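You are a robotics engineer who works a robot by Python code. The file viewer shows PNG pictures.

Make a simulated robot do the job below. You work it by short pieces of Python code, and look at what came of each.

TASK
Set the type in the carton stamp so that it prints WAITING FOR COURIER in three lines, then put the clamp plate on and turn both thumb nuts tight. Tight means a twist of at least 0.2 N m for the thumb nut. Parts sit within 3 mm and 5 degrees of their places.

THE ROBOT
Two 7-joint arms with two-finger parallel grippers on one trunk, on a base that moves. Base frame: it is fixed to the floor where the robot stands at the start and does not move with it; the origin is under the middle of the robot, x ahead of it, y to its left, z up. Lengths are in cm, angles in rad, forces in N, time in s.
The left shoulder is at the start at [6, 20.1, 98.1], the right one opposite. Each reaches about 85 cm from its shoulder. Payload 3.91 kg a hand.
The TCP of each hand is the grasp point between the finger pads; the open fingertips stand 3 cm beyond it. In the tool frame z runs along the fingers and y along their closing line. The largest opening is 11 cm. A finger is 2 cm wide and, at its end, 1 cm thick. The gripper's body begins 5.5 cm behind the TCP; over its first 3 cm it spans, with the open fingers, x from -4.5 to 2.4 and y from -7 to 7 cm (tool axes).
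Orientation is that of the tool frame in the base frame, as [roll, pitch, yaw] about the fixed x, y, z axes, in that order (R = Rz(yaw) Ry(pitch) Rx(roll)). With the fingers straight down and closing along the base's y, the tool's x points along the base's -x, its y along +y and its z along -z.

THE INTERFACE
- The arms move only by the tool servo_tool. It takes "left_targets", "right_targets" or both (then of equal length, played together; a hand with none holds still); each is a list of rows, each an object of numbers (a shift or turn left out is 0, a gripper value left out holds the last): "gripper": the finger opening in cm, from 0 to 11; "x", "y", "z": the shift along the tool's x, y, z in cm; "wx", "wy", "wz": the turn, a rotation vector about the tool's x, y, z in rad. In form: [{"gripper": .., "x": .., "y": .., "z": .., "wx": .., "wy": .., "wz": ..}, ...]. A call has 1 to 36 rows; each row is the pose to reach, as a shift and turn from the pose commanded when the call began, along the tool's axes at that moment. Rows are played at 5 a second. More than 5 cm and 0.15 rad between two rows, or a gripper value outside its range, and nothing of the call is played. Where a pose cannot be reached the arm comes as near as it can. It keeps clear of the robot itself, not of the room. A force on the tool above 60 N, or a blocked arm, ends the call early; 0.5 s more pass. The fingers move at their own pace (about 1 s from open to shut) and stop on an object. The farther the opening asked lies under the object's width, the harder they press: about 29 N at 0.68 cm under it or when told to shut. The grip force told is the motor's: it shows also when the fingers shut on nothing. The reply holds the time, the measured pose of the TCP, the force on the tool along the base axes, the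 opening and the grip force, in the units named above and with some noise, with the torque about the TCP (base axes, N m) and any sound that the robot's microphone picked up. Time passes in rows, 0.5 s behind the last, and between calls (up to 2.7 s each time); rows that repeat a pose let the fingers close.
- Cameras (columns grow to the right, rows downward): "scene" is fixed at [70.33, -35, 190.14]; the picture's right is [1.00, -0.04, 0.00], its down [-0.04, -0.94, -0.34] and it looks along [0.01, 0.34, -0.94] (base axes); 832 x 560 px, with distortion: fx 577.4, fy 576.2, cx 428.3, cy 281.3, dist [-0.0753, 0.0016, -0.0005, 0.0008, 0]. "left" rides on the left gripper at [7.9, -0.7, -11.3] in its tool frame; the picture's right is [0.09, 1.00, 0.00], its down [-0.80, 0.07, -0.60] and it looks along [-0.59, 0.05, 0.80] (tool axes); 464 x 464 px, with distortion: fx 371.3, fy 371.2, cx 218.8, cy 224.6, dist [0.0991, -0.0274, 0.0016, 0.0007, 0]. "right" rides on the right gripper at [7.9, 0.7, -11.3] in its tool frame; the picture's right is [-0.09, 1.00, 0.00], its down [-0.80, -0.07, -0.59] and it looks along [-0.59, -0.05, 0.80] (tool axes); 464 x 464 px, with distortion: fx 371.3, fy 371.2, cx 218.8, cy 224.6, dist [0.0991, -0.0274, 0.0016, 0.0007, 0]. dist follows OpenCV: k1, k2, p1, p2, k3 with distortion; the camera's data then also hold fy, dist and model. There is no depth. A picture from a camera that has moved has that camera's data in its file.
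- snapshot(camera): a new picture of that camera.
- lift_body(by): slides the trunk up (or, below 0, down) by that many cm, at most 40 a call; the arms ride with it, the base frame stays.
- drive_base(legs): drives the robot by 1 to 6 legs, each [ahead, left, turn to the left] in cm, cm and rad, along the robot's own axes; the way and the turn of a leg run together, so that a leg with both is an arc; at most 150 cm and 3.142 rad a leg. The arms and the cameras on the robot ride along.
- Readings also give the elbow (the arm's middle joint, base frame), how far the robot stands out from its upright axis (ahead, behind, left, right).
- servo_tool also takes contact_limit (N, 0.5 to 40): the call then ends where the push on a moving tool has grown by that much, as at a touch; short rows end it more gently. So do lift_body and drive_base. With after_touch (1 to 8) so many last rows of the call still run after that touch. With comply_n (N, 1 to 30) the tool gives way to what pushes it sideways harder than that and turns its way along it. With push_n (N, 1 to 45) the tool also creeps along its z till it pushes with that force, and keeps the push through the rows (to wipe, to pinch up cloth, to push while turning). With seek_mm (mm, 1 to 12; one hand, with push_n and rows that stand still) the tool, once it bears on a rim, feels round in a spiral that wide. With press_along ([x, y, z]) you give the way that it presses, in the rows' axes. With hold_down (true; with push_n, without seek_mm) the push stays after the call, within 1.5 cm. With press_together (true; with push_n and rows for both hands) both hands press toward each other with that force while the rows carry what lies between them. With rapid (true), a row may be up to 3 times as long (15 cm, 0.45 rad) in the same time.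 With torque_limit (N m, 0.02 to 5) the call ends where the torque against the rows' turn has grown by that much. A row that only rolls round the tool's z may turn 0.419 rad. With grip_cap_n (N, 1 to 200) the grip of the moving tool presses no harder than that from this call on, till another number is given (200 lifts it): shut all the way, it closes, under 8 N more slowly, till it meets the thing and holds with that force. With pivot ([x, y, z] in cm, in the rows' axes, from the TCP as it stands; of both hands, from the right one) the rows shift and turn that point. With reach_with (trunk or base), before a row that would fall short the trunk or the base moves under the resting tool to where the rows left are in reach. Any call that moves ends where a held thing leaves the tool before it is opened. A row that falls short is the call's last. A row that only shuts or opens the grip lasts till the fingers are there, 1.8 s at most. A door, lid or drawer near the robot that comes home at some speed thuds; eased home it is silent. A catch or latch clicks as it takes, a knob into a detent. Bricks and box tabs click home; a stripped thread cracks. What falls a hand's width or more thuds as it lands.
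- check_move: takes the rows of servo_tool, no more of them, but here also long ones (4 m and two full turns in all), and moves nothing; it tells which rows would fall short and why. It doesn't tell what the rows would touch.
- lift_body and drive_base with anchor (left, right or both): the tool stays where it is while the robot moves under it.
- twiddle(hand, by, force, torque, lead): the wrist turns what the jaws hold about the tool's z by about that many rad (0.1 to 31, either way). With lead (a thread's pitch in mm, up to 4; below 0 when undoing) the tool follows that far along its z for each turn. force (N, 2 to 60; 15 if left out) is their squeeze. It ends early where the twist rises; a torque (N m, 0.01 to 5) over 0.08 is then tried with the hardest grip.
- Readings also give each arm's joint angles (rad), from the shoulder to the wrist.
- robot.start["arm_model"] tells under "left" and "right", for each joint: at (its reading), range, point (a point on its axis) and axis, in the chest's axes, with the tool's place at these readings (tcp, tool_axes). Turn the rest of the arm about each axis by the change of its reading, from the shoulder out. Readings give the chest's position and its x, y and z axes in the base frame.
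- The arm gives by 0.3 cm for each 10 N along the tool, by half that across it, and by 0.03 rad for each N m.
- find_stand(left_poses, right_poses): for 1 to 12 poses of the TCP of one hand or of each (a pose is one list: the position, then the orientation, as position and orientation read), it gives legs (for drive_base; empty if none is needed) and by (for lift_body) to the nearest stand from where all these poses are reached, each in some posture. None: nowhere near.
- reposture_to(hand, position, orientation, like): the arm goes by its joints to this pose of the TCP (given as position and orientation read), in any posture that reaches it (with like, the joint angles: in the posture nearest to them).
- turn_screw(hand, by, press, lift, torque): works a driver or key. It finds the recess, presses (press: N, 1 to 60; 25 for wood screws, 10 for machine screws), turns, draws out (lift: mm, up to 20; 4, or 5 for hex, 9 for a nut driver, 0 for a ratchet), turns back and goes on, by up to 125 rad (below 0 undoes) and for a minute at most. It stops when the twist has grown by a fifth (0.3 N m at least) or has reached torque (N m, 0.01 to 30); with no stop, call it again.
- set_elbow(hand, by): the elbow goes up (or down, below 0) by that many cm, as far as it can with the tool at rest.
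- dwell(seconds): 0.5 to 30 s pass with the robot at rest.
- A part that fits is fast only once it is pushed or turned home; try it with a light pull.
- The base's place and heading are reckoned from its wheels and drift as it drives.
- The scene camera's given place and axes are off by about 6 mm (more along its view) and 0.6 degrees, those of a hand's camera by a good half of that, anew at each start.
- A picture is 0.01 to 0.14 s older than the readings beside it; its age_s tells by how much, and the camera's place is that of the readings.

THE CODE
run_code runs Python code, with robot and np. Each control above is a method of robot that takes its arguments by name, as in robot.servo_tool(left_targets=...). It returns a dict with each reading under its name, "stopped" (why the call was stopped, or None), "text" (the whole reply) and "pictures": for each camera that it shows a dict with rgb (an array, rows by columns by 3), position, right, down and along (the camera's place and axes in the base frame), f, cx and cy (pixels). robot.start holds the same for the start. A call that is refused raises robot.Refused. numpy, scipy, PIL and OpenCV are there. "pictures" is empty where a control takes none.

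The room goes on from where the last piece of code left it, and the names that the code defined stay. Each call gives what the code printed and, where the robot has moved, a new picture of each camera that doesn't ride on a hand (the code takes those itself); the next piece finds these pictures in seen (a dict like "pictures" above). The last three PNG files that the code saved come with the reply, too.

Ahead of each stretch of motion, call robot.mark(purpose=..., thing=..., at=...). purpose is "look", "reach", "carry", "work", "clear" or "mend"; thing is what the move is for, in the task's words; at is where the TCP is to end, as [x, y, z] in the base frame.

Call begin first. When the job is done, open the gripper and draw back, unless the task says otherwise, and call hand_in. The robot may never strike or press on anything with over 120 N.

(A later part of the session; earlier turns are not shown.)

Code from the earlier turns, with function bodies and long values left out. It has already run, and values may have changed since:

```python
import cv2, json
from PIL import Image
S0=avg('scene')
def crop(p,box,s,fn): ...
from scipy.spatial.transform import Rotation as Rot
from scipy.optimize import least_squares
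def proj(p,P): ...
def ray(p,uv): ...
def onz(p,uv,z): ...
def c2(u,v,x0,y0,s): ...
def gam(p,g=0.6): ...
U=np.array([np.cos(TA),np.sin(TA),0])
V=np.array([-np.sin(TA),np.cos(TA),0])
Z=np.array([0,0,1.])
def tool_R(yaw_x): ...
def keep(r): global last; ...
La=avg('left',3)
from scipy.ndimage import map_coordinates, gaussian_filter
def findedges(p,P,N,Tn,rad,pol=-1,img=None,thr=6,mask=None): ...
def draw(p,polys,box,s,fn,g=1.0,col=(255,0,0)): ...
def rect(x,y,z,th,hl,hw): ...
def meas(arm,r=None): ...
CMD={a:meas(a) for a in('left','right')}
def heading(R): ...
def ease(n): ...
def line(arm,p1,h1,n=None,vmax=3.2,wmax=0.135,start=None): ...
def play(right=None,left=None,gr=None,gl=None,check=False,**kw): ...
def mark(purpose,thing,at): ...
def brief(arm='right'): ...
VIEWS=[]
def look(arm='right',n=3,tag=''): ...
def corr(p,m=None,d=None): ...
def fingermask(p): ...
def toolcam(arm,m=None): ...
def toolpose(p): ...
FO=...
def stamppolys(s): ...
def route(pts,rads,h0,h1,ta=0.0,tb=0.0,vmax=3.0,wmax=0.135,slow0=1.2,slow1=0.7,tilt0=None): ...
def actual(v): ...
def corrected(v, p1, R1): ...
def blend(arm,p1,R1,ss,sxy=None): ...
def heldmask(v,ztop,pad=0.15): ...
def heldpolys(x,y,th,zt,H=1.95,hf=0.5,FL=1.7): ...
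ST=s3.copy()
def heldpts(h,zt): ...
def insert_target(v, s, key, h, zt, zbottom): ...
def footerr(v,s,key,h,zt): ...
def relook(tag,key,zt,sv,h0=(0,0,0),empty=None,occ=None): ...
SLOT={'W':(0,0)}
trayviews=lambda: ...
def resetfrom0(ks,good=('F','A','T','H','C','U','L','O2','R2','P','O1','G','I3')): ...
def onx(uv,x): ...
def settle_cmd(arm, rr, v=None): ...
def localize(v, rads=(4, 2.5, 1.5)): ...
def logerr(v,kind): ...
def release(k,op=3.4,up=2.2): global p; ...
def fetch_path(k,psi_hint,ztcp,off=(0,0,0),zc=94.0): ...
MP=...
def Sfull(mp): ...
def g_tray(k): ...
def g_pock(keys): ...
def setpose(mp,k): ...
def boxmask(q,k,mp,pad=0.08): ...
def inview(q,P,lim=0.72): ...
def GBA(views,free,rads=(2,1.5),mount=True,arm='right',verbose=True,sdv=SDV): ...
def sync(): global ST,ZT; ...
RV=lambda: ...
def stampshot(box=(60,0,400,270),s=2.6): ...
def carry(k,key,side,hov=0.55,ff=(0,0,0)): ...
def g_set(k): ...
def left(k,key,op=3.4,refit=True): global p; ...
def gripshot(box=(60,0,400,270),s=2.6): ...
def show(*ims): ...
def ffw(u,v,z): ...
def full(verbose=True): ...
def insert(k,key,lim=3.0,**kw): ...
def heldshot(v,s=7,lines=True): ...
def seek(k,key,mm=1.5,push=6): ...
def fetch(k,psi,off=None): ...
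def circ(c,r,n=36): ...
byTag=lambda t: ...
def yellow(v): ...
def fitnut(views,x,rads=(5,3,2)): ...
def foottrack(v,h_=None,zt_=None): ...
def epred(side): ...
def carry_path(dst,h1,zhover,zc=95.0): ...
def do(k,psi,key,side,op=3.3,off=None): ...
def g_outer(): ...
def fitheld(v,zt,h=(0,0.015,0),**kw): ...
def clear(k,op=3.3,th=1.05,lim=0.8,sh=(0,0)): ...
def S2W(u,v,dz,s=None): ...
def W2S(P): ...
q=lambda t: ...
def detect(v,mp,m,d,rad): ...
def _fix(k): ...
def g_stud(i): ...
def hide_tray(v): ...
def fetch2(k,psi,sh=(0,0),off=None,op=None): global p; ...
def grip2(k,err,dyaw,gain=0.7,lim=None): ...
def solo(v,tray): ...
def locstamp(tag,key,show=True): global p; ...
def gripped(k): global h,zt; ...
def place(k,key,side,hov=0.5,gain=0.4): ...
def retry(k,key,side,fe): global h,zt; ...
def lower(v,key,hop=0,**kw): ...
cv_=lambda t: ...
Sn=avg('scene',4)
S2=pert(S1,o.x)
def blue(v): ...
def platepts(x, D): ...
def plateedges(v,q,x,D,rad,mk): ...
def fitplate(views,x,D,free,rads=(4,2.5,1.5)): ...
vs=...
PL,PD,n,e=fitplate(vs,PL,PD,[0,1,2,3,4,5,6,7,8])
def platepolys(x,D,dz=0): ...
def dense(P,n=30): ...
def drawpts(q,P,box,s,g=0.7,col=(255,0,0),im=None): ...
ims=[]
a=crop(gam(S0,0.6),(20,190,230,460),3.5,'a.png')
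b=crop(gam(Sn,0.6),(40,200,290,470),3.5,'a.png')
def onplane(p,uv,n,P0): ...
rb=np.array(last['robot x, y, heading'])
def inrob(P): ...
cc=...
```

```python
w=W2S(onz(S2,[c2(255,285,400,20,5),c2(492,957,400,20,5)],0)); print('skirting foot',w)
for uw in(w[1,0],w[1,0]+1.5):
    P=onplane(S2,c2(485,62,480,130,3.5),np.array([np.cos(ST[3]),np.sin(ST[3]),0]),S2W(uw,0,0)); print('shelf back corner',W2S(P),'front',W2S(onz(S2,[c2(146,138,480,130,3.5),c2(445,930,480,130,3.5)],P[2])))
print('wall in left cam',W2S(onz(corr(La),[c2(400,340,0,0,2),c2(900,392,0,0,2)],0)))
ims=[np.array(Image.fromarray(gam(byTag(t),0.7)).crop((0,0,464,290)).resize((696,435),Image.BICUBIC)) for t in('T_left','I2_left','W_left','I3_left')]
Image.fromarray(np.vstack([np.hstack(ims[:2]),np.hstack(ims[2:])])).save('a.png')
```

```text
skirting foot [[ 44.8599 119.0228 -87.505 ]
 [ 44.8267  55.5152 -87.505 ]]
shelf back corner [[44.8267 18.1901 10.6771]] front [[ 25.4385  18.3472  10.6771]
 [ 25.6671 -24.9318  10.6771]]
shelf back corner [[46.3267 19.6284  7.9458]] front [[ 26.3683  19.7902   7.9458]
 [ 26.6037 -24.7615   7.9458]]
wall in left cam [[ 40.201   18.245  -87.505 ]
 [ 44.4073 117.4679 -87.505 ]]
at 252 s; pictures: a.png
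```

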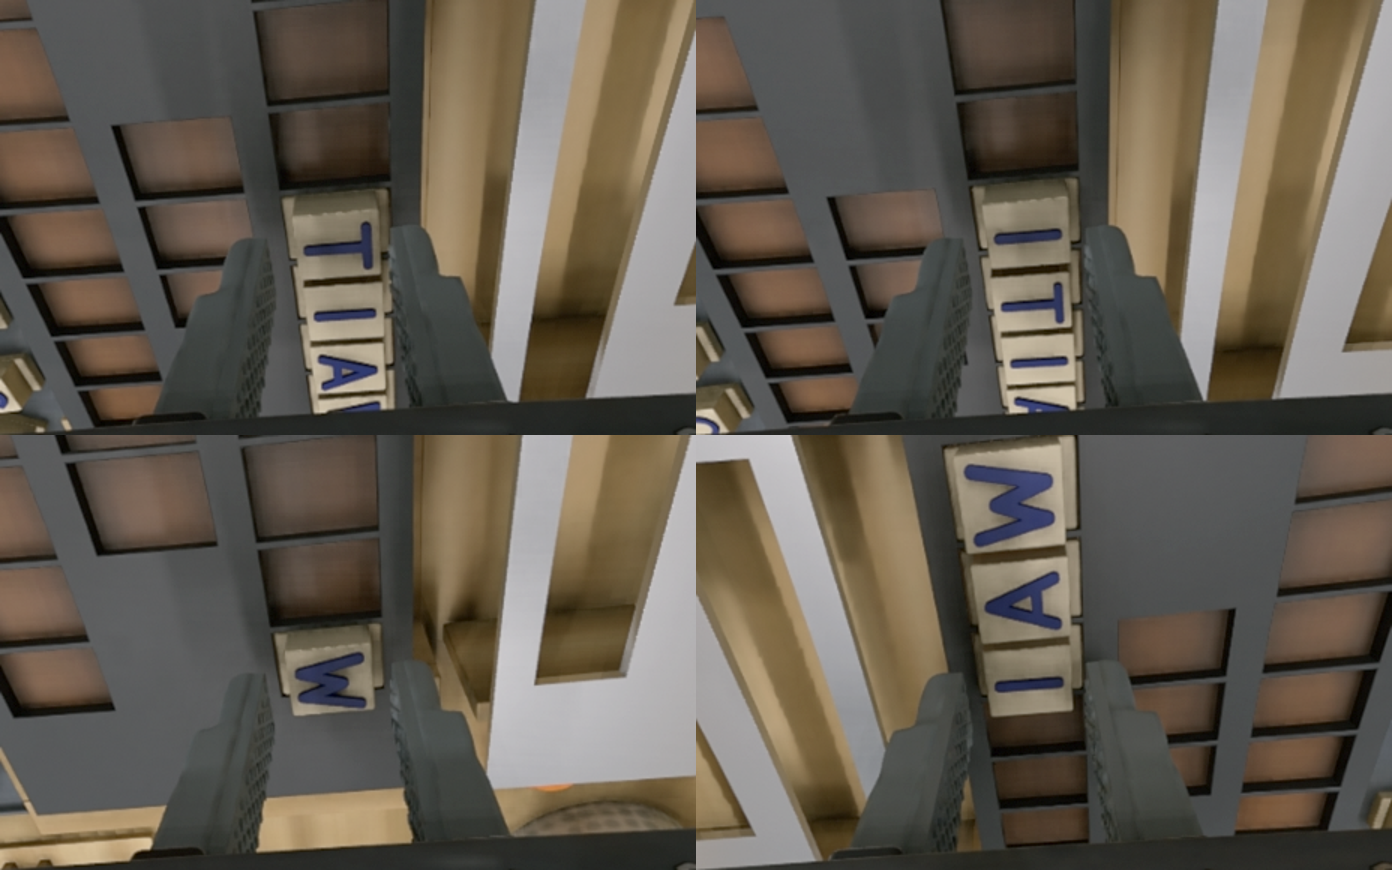

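```python
def resync(arm,v=None):
    CMD[arm]=meas(arm)
p0,R0_=CMD['right']
mark('reach','clamp plate',p0+8*Z+7*U)
r=keep(robot.lift_body(by=8.0)); print(r['stopped'],r['chest position'])
r=keep(robot.drive_base(legs=[[7.0,0.0,0.0]])); print(r['text'])
dR=np.array(r['robot x, y, heading'])-rb
CMD['right']=(p0+8*Z+np.r_[dR[:2],0],R0_); CMD['left']=meas('left'); brief()
OLD=list(VIEWS); VIEWS=[]
p=look(tag='P_drive'); p['pieces']=[]; p['stamp']=True; p['set']=list(SLOT)
q_=corr(p)
show(draw(q_,[P for P in [rect(*setpose(MP,k),1.3,1.1) for k in SLOT]+[g_stud(1)[1](MP)[0]] if inview(q_,P,0.9).all()],(0,0,464,290),3,None,0.7))
```

```text
None [10.62, -4.12, 105.95]
clock: 255.3
left_position: [44.09, 29.87, 124.07]
left_orientation: [-3.142, -0.003, -2.908]
left_force: [0.2, -0.8, 0.6]
left_torque: [0.01, 0.03, -0.02]
left_grip_width: 11.01
left_finger_force: 0.1
left_joint angles: [-0.278, -0.068, 0.017, 1.501, -0.342, 1.803, 0.232]
left_elbow: [13.6, 29.87, 137.67]
right_position: [70.57, 3.81, 101.02]
right_orientation: [3.141, -0.001, 1.809]
right_force: [-0.4, -0.1, -0.1]
right_torque: [-0.03, 0.02, 0.01]
right_grip_width: 3.32
right_finger_force: 0.0
right_joint angles: [-0.646, 0.798, -0.463, 1.316, -0.009, 1.185, 1.862]
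right_elbow: [45.27, -10.8, 133.53]
trunk travel left (down, up): [-50.5, 8.5]
robot x, y, heading: [17.55, -2.64, 0.234]
stands out: [58.9, 28.7, 39.4, 29.8]
chest position: [17.52, -2.46, 106.12]
chest axes: [[0.9728, 0.2317, -0.0022], [-0.2317, 0.9728, -0.0006], [0.002, 0.0011, 1.0]]
right t 255.3 T [  2.96   7.72 101.02] psi -89.6 err [-0.05 -0.1  -0.02] [ 0.0011 -0.0003 -0.0006] F [-0.4, -0.1, -0.1] grip 3.32 0.0 q [-0.646, 0.798, -0.463, 1.316, -0.009, 1.185, 1.862] stopped None
at 255 s; pictures: scene, a.png
```

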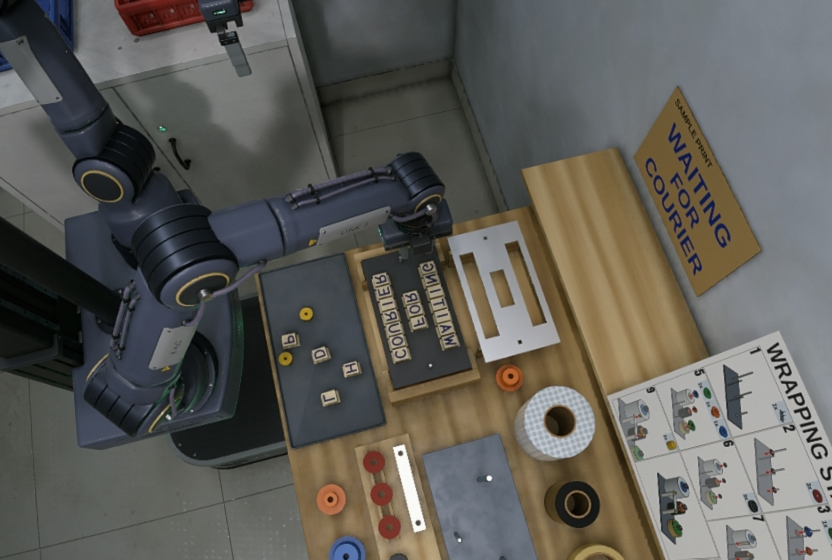

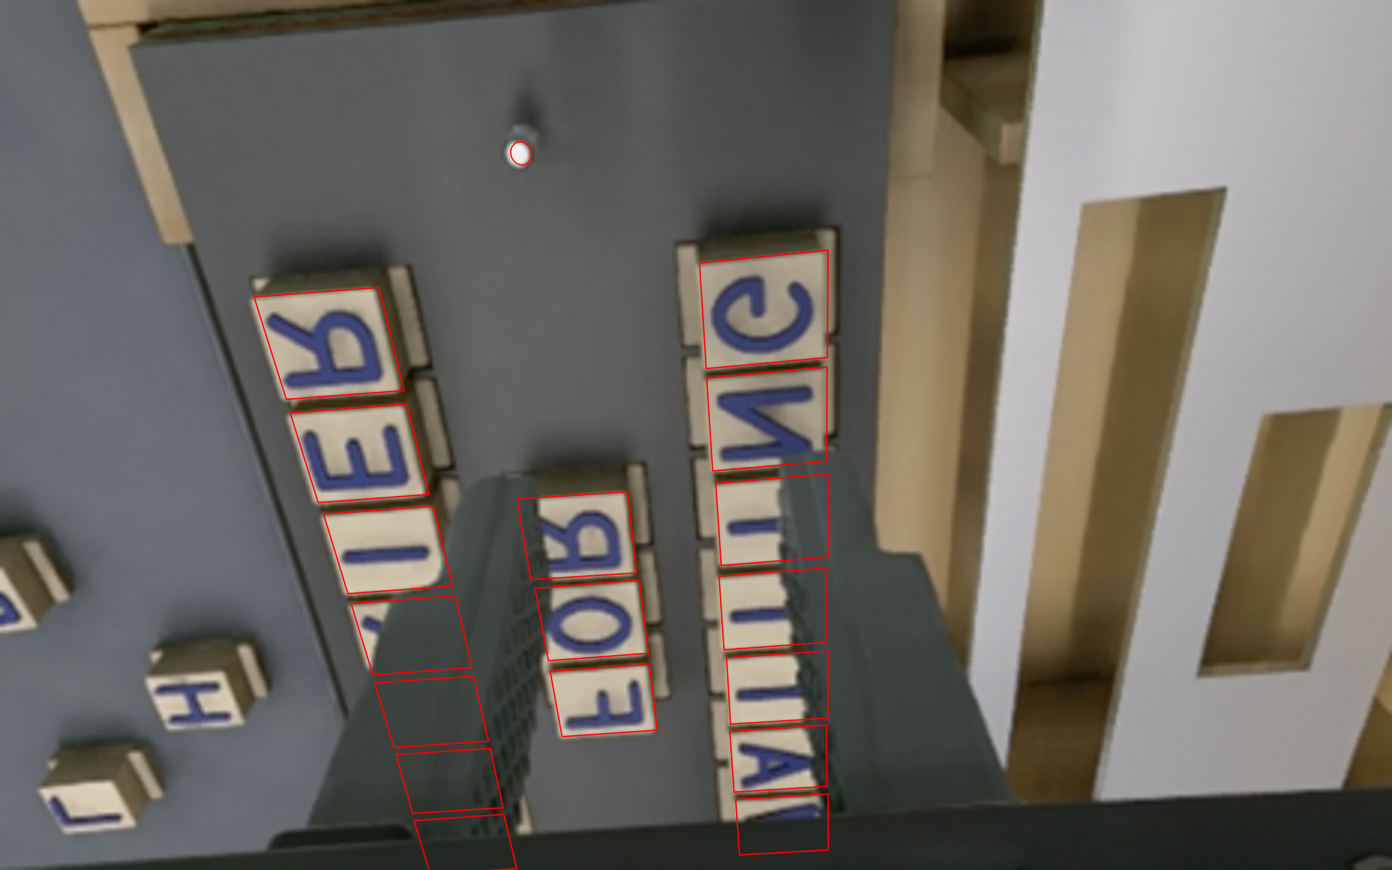

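```python
SD2=np.array([.12,.12,.08,.0015,.0015,.002])
st,C=GBA([p],[],rads=(4,3,1.5),mount=False,verbose=False,sdv=SD2); print(st,p['d']); logerr(p,'drive')
x,D,n,e=fitplate([p],PL,PD,[0,1,2,3]); print(W2S(x[:3]),x[3]-ST[3],n,e)
hP=PL[3]+np.pi/2
rr=line('right',S2W(15.3,0.3,0)*[1,1,0]+[0,0,100.0],hP)
print(play(rr+line('right',np.r_[PL[:2],90.7],hP,start=rr[-1])+[(np.r_[PL[:2],94.0],tool_R(hP))],check=True)['text'])
mark('reach','clamp plate',rr[-1][0]); r=play(rr,gr=np.linspace(4.5,7.6,len(rr))); brief()
p=look(tag='P_mid'); q_=corr(p)
show(drawpts(q_,np.vstack([dense(P,40) for P in platepolys(PL,PD)]),(0,0,464,290),3))
```

```text
[{'outer': (20, 0.24), 'set': (185, 0.11), 'stud': (11, 0.15)}] [ 0.0583  0.0146 -0.0961 -0.0001 -0.0003  0.    ]
  track drive [-0.091  0.014 -0.072  0.002  0.     0.001]
[[17.083   0.0091  0.5298]] -0.00254132548769323 109 0.09305441737904263
every row is in reach
right t 257.1 T [15.63  0.93 99.89] psi -89.5 err [-0.19  0.14 -0.11] [-0.0004 -0.0028  0.0037] F [0.5, -0.1, 0.0] grip 7.58 0.0 q [-0.319, 1.114, -0.431, 0.63, 0.037, 1.475, 1.672] stopped None
at 257 s; pictures: scene, a.png
```

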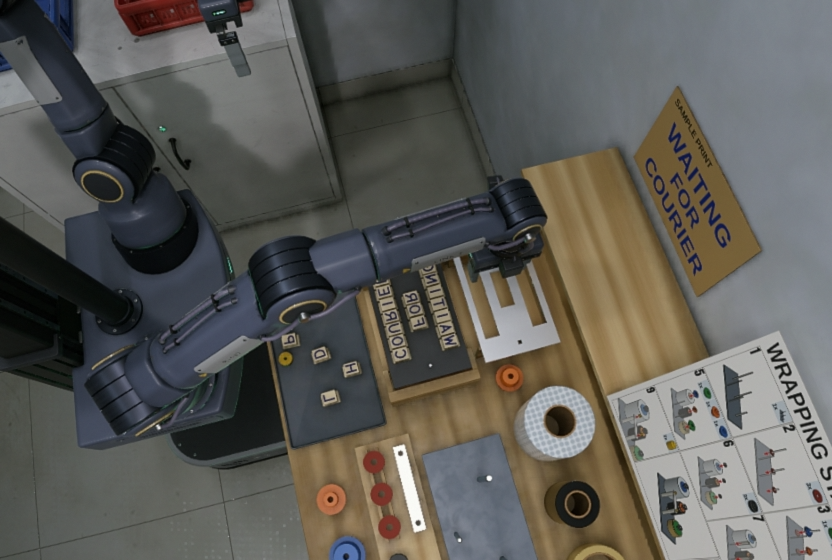

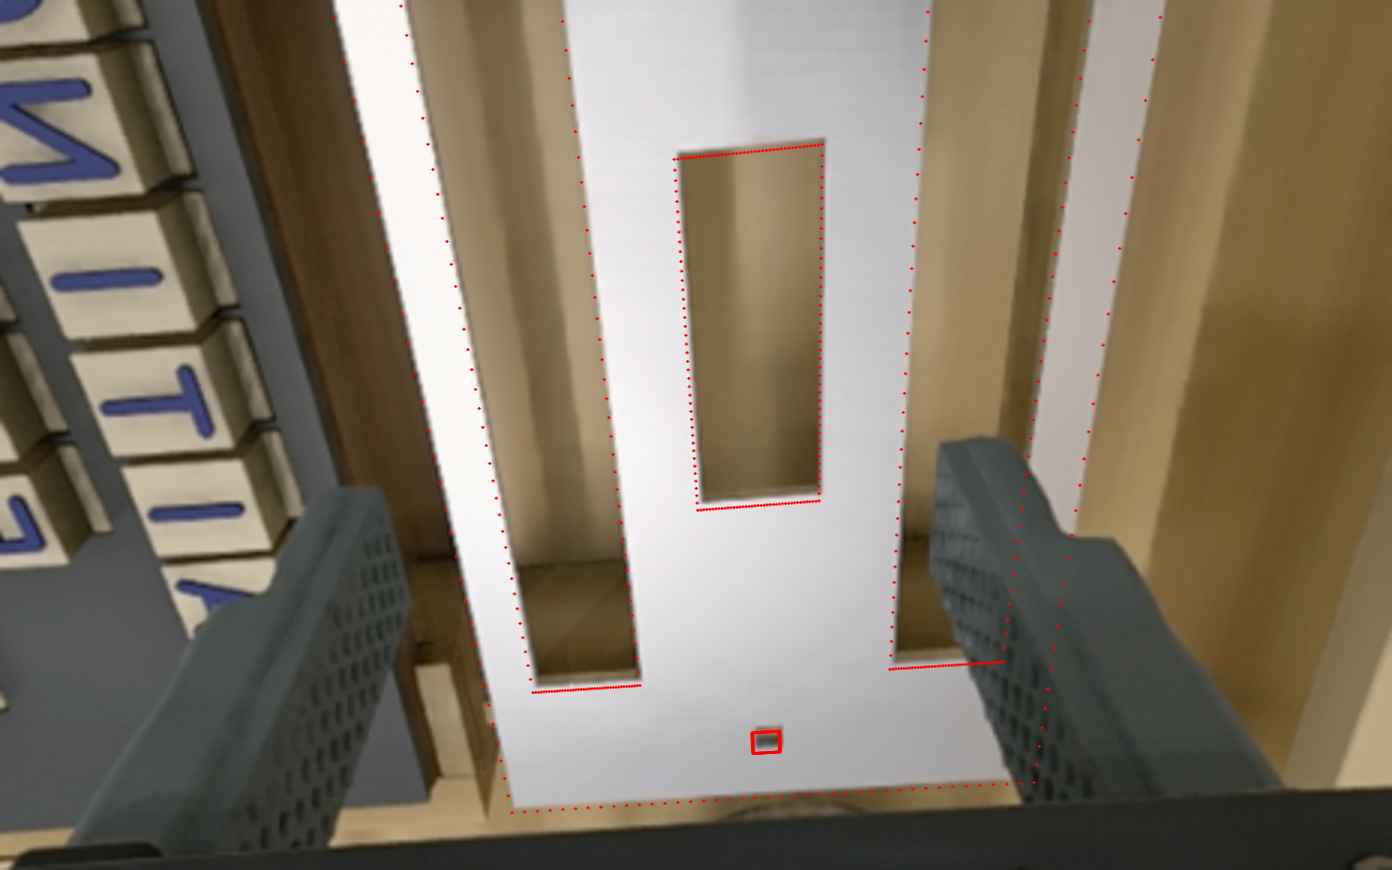

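```python
p['pieces']=[]; p['stamp']=True; p['set']=list(SLOT)
st,C=GBA([p],[],rads=(5,3,1.5),mount=False,verbose=False,sdv=SD2); print(st,p['d']); logerr(p,'mid')
x,D,n,e=fitplate([p],PL,PD,[0,1,2,3]); print(W2S(x[:3]),x[3]-ST[3],n,e)
x2,D2,n,e=fitplate([p,byTag('P_drive')],x,PD,[0,1,2,3,4,5,6,7,8,9]); print(W2S(x2[:3]),x2[3]-ST[3],D2,n,e)
q_=corr(p,None,p['d'])
def uz(cam,uv):
    a=W2S(cam['position'])[0]; b=W2S(cam['position']+ray(cam,uv)[0])[0]-a; return a[[0,2]],b[[0,2]]
a1,b1=uz(S2,c2(300,540,480,130,3.5))
for uv in((1338,785),(1390,645),(1288,785),(1390,445)):
    a2,b2=uz(q_,c2(*uv,0,0,3)); t=np.linalg.solve(np.c_[b1,-b2],a2-a1); print(uv,a1+t[0]*b1)
print(W2S(onz(S2,c2(300,540,480,130,3.5),98)))
```

```text
[{'outer': (6, 0.06), 'set': (95, 0.14)}] [-0.0207 -0.0749  0.0972 -0.0005 -0.     -0.0014]
  track mid [-0.115  0.23  -0.107  0.003 -0.002  0.004]
[[17.1348 -0.0027  0.5649]] -0.0027815928921761934 202 0.12380655026722152
[[17.1285 -0.0379  0.4523]] -0.002326557128669998 [ 7.2373 12.8619  1.3883  8.6723  3.7041  0.3649] 307 0.13047640722586382
(1338, 785) [26.107   9.1854]
(1390, 645) [26.0871  9.2433]
(1288, 785) [26.9992  6.5776]
(1390, 445) [27.1974  5.9984]
[[25.6589 -5.0491 10.495 ]]
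at 257 s; pictures: none, as the robot has not moved
```

```python
p1=np.r_[PL[:2],PL[2]+3+0.7]-(-0.12*U+0.05*V-0.05*Z)
p0,R0_=CMD['right']; ss=np.array([.1,.28,.5,.7,.85,.95,1.0]); rr=blend('right',p1,tool_R(hP-0.002),ss,[.2,.5,.8,.97,1,1,1])
mark('reach','clamp plate',p1); r=play(rr); brief()
def locplate(tag):
    global p
    p=look(tag=tag); p['d']=np.zeros(6)
    x,D,n,e=fitplate([p],PL,PD,[0,1,2,3],rads=(6,3,1.5)); tp,tR=toolpose(p)
    tip=tp+tR@[0,0,3.0]-x[:3]; out=np.array([tip@U,tip@V,tip[2],heading(tR)-np.pi/2-x[3]])
    print(tag,'plate',W2S(x[:3])[0].round(3),round(x[3]-ST[3],4),n,round(e,2),'tips from plate',out.round(3),'tilt',Rot.from_matrix(tR@tool_R(heading(tR)).T).as_rotvec()[:2].round(4)); return x,out
x,out=locplate('P_hover')
show(drawpts(corr(p),np.vstack([dense(P,40) for P in platepolys(x,PD)]),(0,0,464,290),3))
```

```text
right t 258.8 T [17.69  0.24 91.67] psi -90.0 err [-0.01 -0.13 -0.1 ] [ 0.0008  0.0008 -0.0023] F [-0.1, 0.4, -0.4] grip 7.58 0.1 q [-0.243, 1.262, -0.417, 0.567, 0.049, 1.374, 1.663] stopped None
P_hover plate [17.133  0.039  0.52 ] -0.0017 129 0.1 tips from plate [ 0.096 -0.187  0.647 -0.004] tilt [0.001  0.0003]
at 259 s; pictures: scene, a.png
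```

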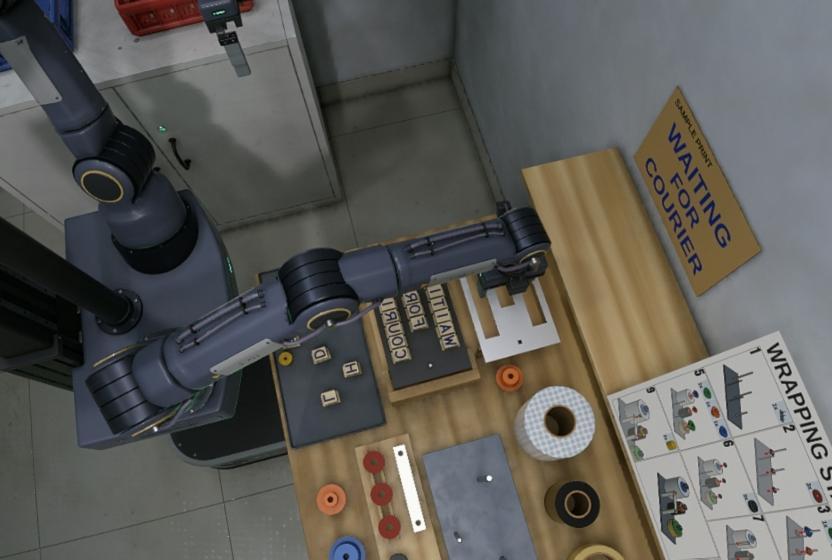

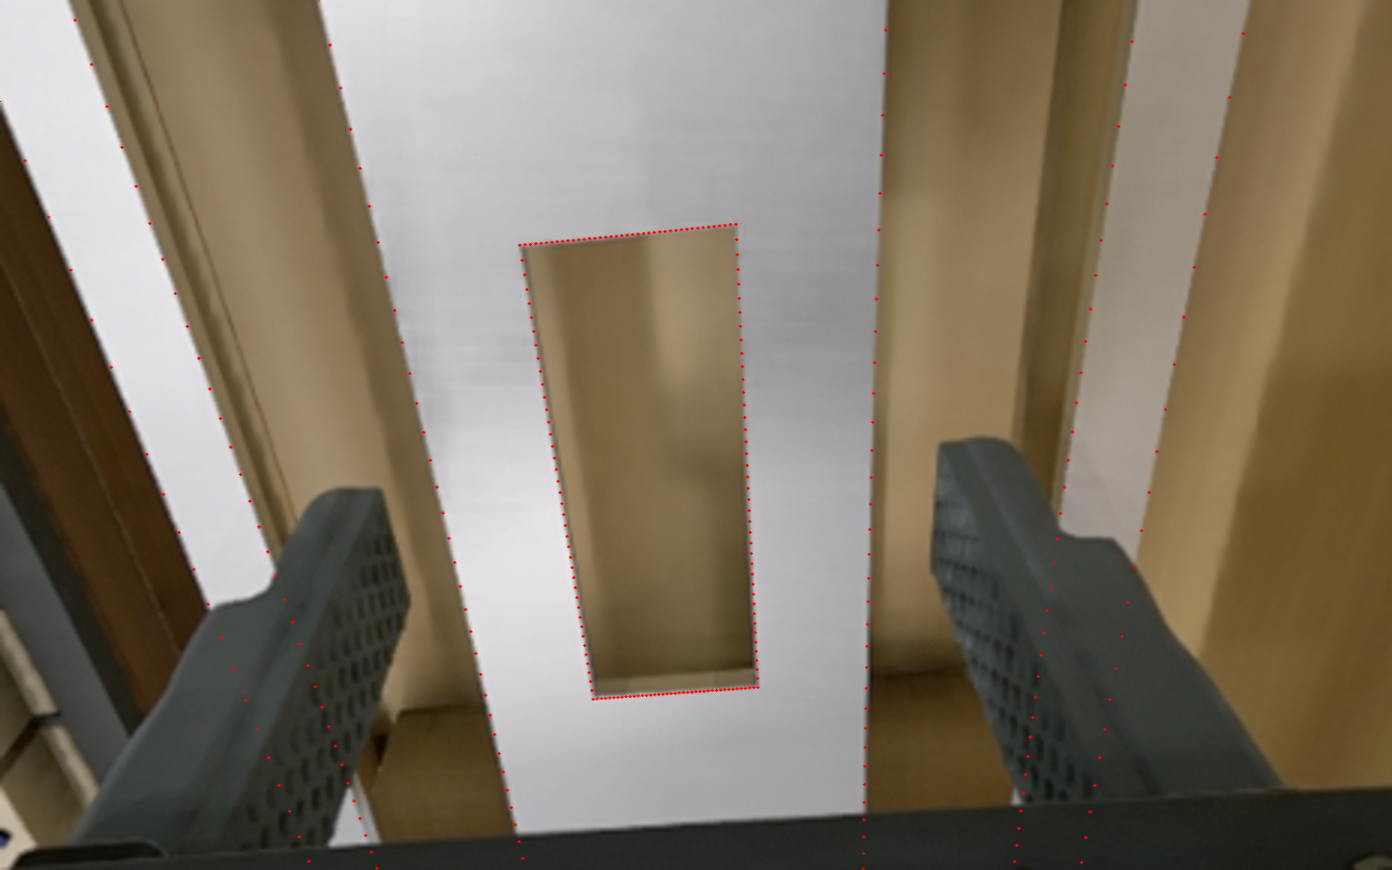

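```python
a=crop(gam(p,0.7),(100,150,150,215),11,'a.png'); b=crop(gam(p,0.7),(295,135,345,200),11,'a.png'); show(a,b)
tc=toolcam('right')
def tipfit(F):
    f=lambda x:np.concatenate([proj(tc,[x[0] if sx>0 else x[1],x[4]+s*(g/2+x[2]),x[3]])[0]-uv for g,s,sx,uv in F])
    o=least_squares(f,[1,-1,0.09,3,0]); return o.x,np.sqrt(np.diag(np.linalg.inv(o.jac.T@o.jac)))*0.4,o.fun.round(1)
print(tipfit(FO))
```

```text
(array([ 1.0241, -0.857 ,  0.0938,  2.8906, -0.0005]), array([0.028 , 0.0359, 0.0184, 0.0562, 0.0073]), array([ 0.2,  0.6, -0.1, -1. ,  0. , -0.2,  0.2,  0.9, -0.2, -0. , -0.2, -0.4]))
at 259 s; pictures: a.png
```

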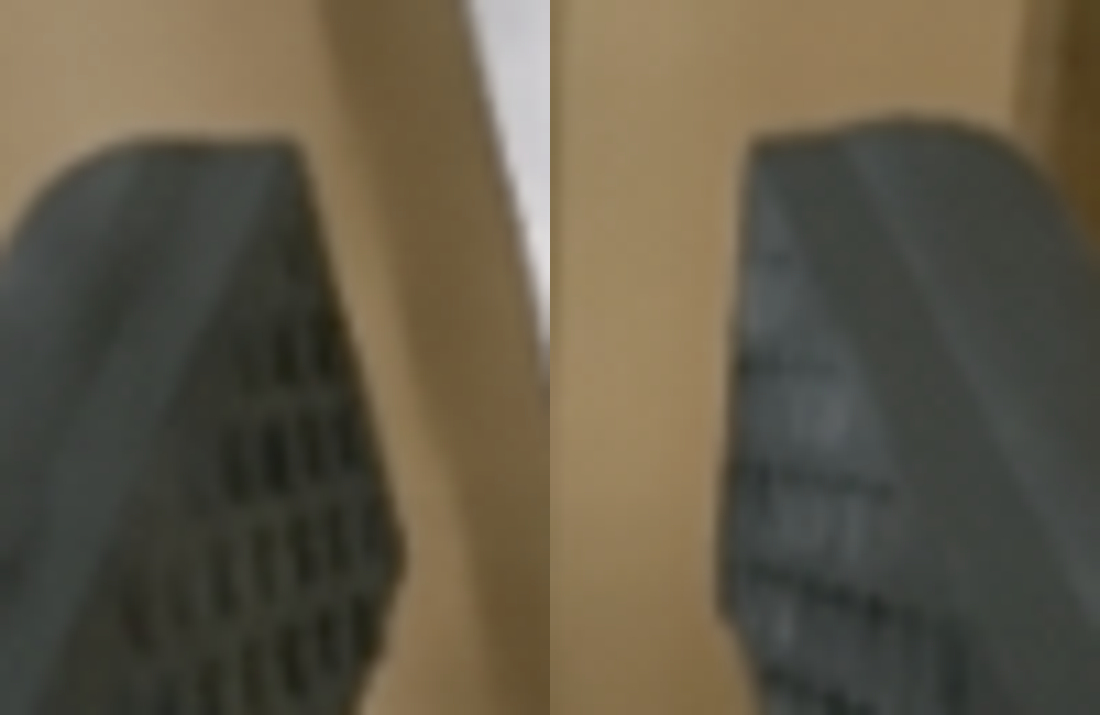

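```python
p0,R0_=CMD['right']; p1=p0-0.7*(out[0]*U+out[1]*V)-(out[2]+0.27)*Z
rr=blend('right',p1,Rot.from_rotvec([0,0,0.003]).as_matrix()@R0_,[.25,.5,.75,.92,1],[.5,.9,1,1,1])
mark('reach','clamp plate',p1); r=play(rr,contact_limit=4.0); brief()
x,out=locplate('P_down')
if r['stopped'] is None and -0.34<out[2]<-0.21:
    r=play([CMD['right']],gr=[5.4]); brief(); x,out=locplate('P_grip')
show(drawpts(corr(p),np.vstack([dense(P,40) for P in platepolys(x,PD)]),(60,60,400,280),4))
```

```text
right t 260.2 T [17.59  0.6  90.86] psi -89.4 err [-0.09  0.08  0.01] [-0.0008 -0.0008  0.0047] F [-0.2, -0.1, 0.8] grip 7.58 0.1 q [-0.244, 1.271, -0.415, 0.581, 0.049, 1.354, 1.66] stopped None
P_down plate [17.011 -0.072  0.439] -0.0016 122 0.1 tips from plate [-0.018  0.141 -0.154  0.005] tilt [-0.0001  0.0003]
at 260 s; pictures: scene, a.png
```

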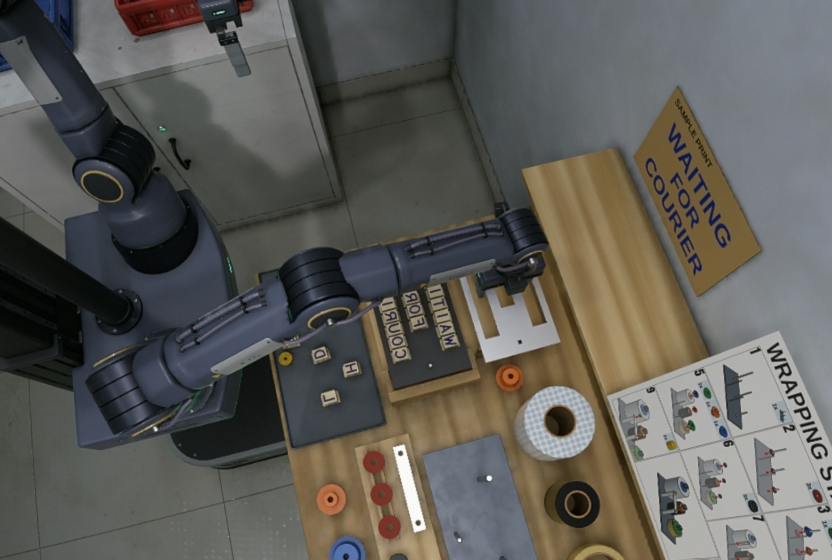

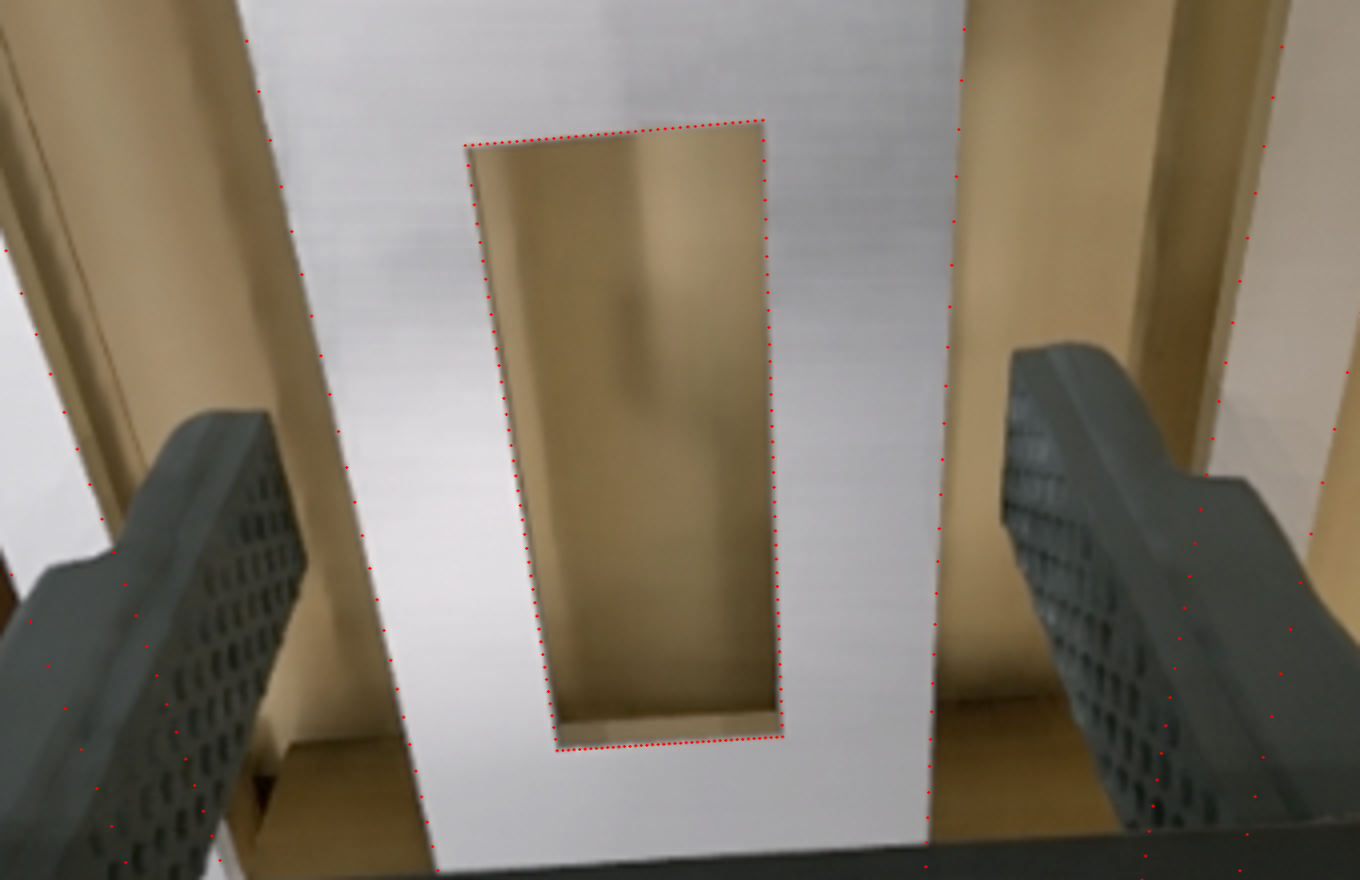

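```python
p0,R0_=CMD['right']; p1=p0-0.05*V-0.11*Z
rr=blend('right',p1,Rot.from_rotvec([0,0,-0.002]).as_matrix()@R0_,[.6,1,1]); mark('reach','clamp plate',p1)
r=play(rr+[rr[-1]],gr=[None]*3+[5.4]); brief(); x,out=locplate('P_grip')
show(drawpts(corr(p),np.vstack([dense(P,40) for P in platepolys(x,PD)]),(60,60,400,280),4))
```

```text
right t 261.6 T [17.33  0.37 90.72] psi -89.9 err [-0.3  -0.15 -0.02] [-0.0033  0.0009 -0.0023] F [-0.3, 0.2, 0.7] grip 6.36 28.6 q [-0.246, 1.264, -0.417, 0.597, 0.049, 1.346, 1.667] stopped None
P_grip plate [16.962  0.036  0.535] -0.0035 111 0.1 tips from plate [ 0.002  0.011 -0.281 -0.002] tilt [0.0001 0.0002]
at 262 s; pictures: scene, a.png
```

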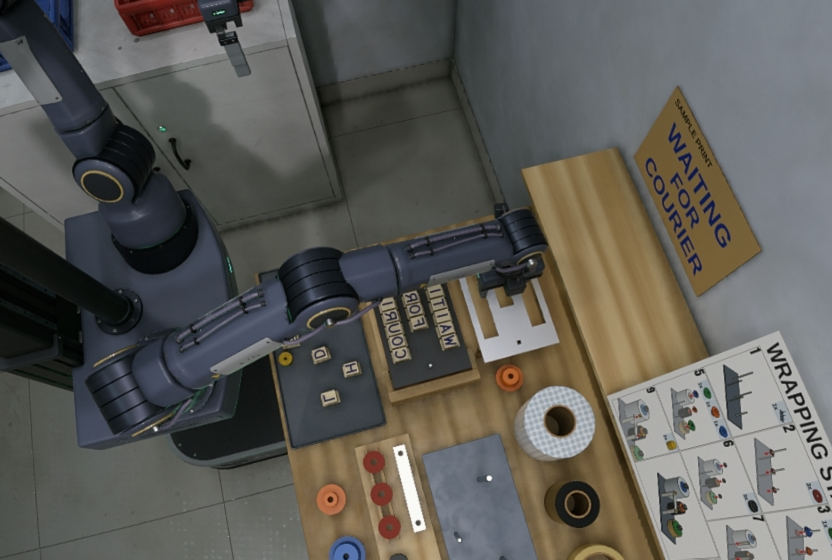

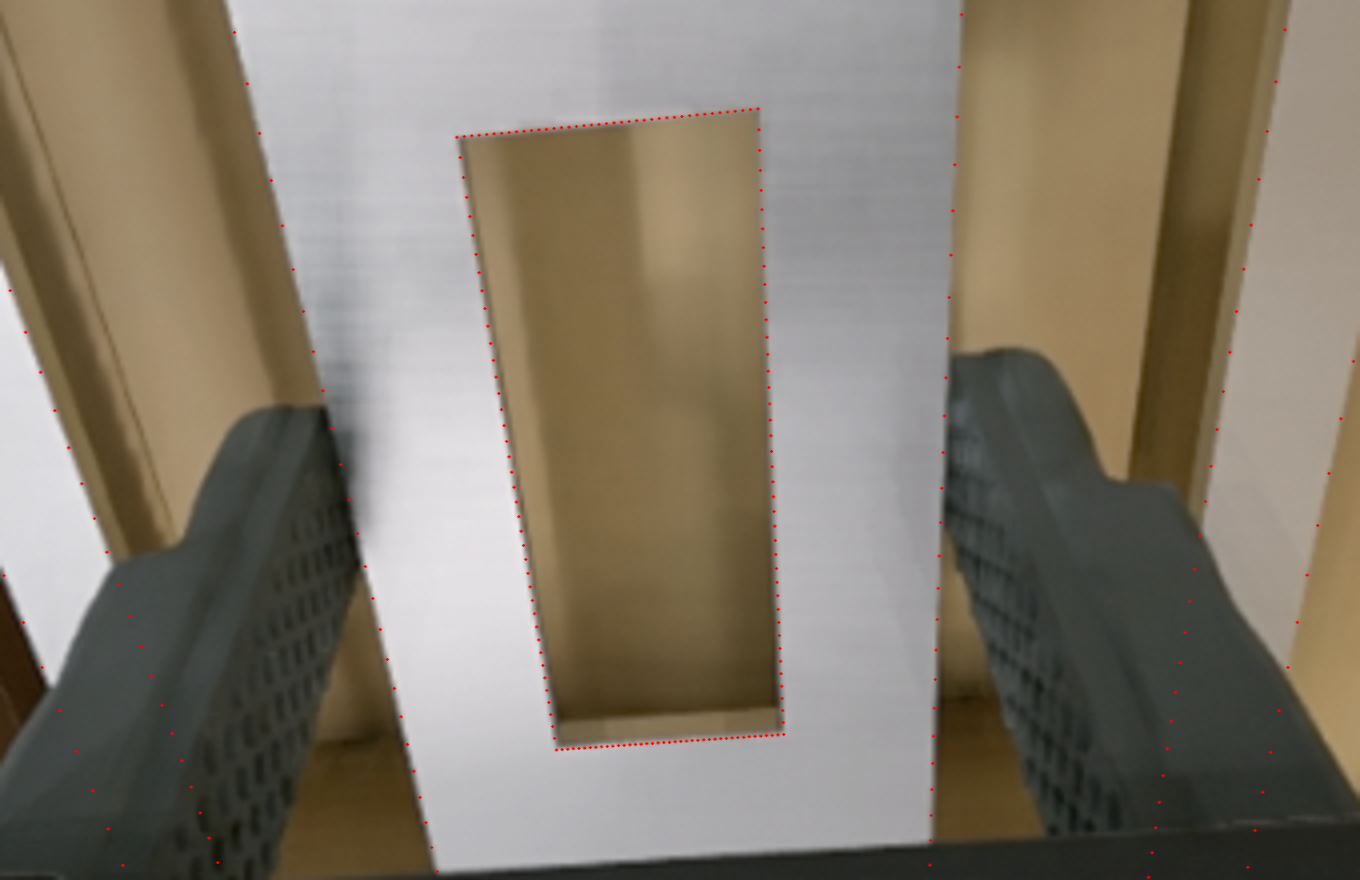

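```python
def plate_in_tool(v,y0,free=range(6),rads=(4,2,1.5)):
    # y: position of the plate's top centre in the tool frame, and a small turn
    tc=toolcam('right'); tc['rgb']=v['rgb']; blue(v); P0,N0,T0=platepts(np.array([0,0,0,0.]),PD); B=np.array([[0,1,0],[1,0,0],[0,0,-1.]]).T
    def gen(y): R=Rot.from_rotvec(y[3:]).as_matrix()@B; return P0@R.T+y[:3],N0@R.T,T0@R.T
    y=np.array(y0,float); free=list(free); mk=fingermask(v); rgb=v['rgb'].astype(float)
    for rad in rads:
        P,N,Tn=gen(y); e,n,ok,w=findedges(tc,P,N,Tn,rad,img=v['bl'],thr=8,mask=mk); ok&=inview(tc,P)
        def f(z): t=y.copy(); t[free]=z; return ((proj(tc,gen(t)[0][ok])-e[ok])*n[ok]).sum(1)
        o=least_squares(f,y[free],loss='cauchy',f_scale=0.4); y[free]=o.x
    return y,ok.sum(),np.median(np.abs(o.fun))
Y0,n,e=plate_in_tool(p,[0,0,2.72,0,0,0]); print(Y0,n,e)
p0,R0_=CMD['right']; rr=[(p0+z*Z,R0_) for z in(.1,.3,.6,1.0,1.5,2.0,2.4,2.6,2.6)]
mark('carry','clamp plate',rr[-1][0]); r=play(rr); brief(); print(r['right_torque'],r.get('right_mean force'))
p=look(tag='P_lift'); Y1,n,e=plate_in_tool(p,Y0); print(Y1,n,e)
show(draw(corr(p),[],(0,0,464,290),2.5,None,0.7))
```

```text
[-0.0088 -0.0016  2.7225 -0.0007  0.0031 -0.0021] 133 0.09994483594393348
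right t 263.5 T [17.63  0.53 93.46] psi -89.9 err [-0.04  0.07  0.12] [-0.0033  0.0009 -0.0023] F [0.3, 0.2, -2.9] grip 6.36 28.8 q [-0.251, 1.246, -0.419, 0.548, 0.047, 1.412, 1.669] stopped None
[0.01, 0.03, 0.01] None
[-0.008   0.0008  2.7209 -0.0001  0.0025 -0.0019] 133 0.09781799673312445
at 264 s; pictures: scene, a.png
```

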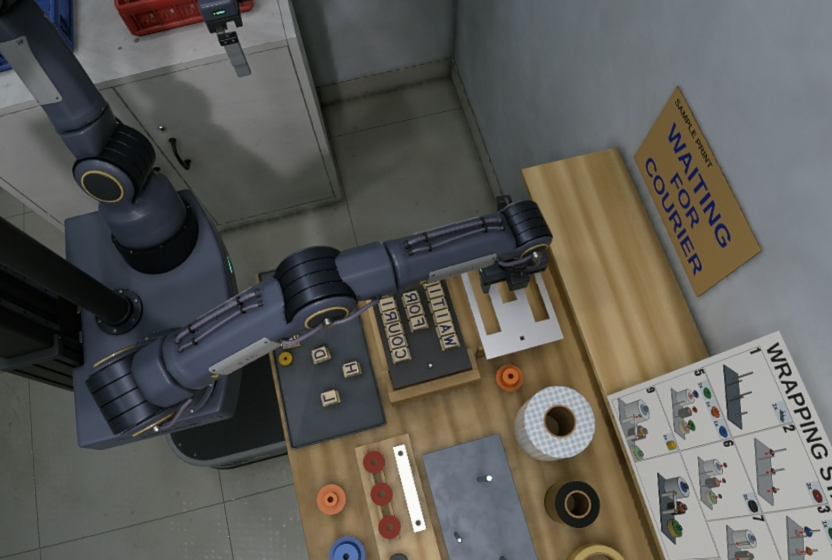

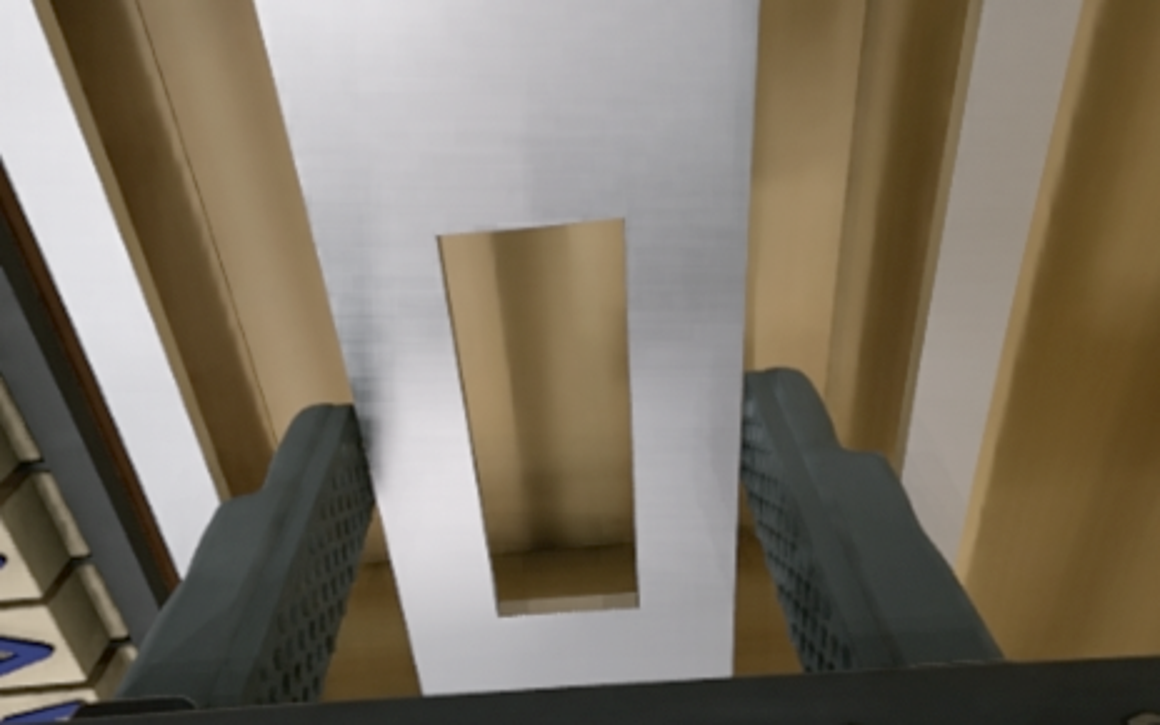

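```python
def platemask(y,pad=0.05):
    tc=toolcam('right'); B=np.array([[0,1,0],[1,0,0],[0,0,-1.]]).T; R=Rot.from_rotvec(y[3:]).as_matrix()@B
    jj,ii=np.meshgrid(np.arange(464),np.arange(464)); v=ray(tc,np.c_[jj.ravel(),ii.ravel()])@R; c=(tc['position']-y[:3])@R; m=np.zeros(464*464,bool)
    for z in(0,-0.4):
        L=c+v*((z-c[2])/v[:,2])[:,None]; u,w=L[:,0],L[:,1]
        solid=(np.abs(u)<7.2+pad)&(np.abs(w)<12.8+pad)
        for r_,hb in((1,8.64),(0,3.68),(-1,8.64)): solid&=~((np.abs(u-4.6*r_)<1.4-pad)&(np.abs(w)<hb-pad))
        m|=solid
    return m.reshape(464,464)
def plate_err(v,y):
    tp,tR=actual(v); B=np.array([[0,1,0],[1,0,0],[0,0,-1.]]).T; R=tR@Rot.from_rotvec(y[3:]).as_matrix()@B; c=tp+tR@y[:3]
    L=W2S(c-0.4*R[:,2])[0]; yaw=np.arctan2(R[1,0],R[0,0])-ST[3]
    ends=[W2S(c-0.4*R[:,2]+s*8.5*R[:,1])[0,2] for s in(1,-1)]; sides=[W2S(c-0.4*R[:,2]+s*6*R[:,0])[0,2] for s in(1,-1)]
    return np.r_[L,yaw],np.r_[ends,sides]
def locover(tag,y):
    global p
    p=look(tag=tag,n=5); y,n,e=plate_in_tool(p,y,free=[0,1,2,5] if True else range(6),rads=(2,1.5))
    p['pieces']=[]; p['stamp']=True; p['set']=list(SLOT); p['occ']=platemask(y)
    st,C=GBA([p],[],rads=(5,3,1.5),mount=False,verbose=False,sdv=SD2); pe,hs=plate_err(p,y)
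    print(tag,'in tool',y.round(4),n,round(e,2),st[0],'d',p['d'].round(3),'\n   plate bottom',pe.round(4),'heights',hs.round(2)); return y,pe
def overshot(box=(0,0,464,290),s=3):
    q_=corr(p,None,p['d']); return draw(q_,[P for P in [rect(*setpose(MP,k),1.3,1.1) for k in SLOT] if inview(q_,P,0.85).all()],box,s,None,0.7)
R1_=tool_R(ST[3]+np.pi/2+Y1[5]-0.001); 
p1=S2W(0,0,2.1+0.4)-R1_@Y1[:3]-(-0.12*U+0.0*V)
p0,R0_=CMD['right']; s=ease(14); s=np.r_[s[:-1],0.995,1,1]
rr=blend('right',p1,R1_,np.clip((s-0.6)/0.4,0,1)**1.5,s)
mark('carry','clamp plate',p1); r=play(rr); brief()
Y2,pe=locover('P_over',Y1); show(overshot())
```

```text
right t 266.8 T [ 0.39  0.26 92.79] psi -90.0 err [-0.19 -0.13  0.06] [-0.0033  0.0009 -0.0048] F [-0.3, 0.3, -2.7] grip 6.36 29.0 q [-0.518, 0.777, -0.487, 1.585, -0.016, 0.895, 1.731] stopped None
P_over in tool [-0.0126  0.001   2.7241 -0.0001  0.0025 -0.0019] 133 0.12 {'set': (106, 0.14)} d [-0.03   0.015  0.081  0.001  0.     0.   ] 
   plate bottom [-0.0106 -0.0482  2.0414 -0.0049] heights [2.06 2.02 2.04 2.04]
at 267 s; pictures: scene, a.png
```

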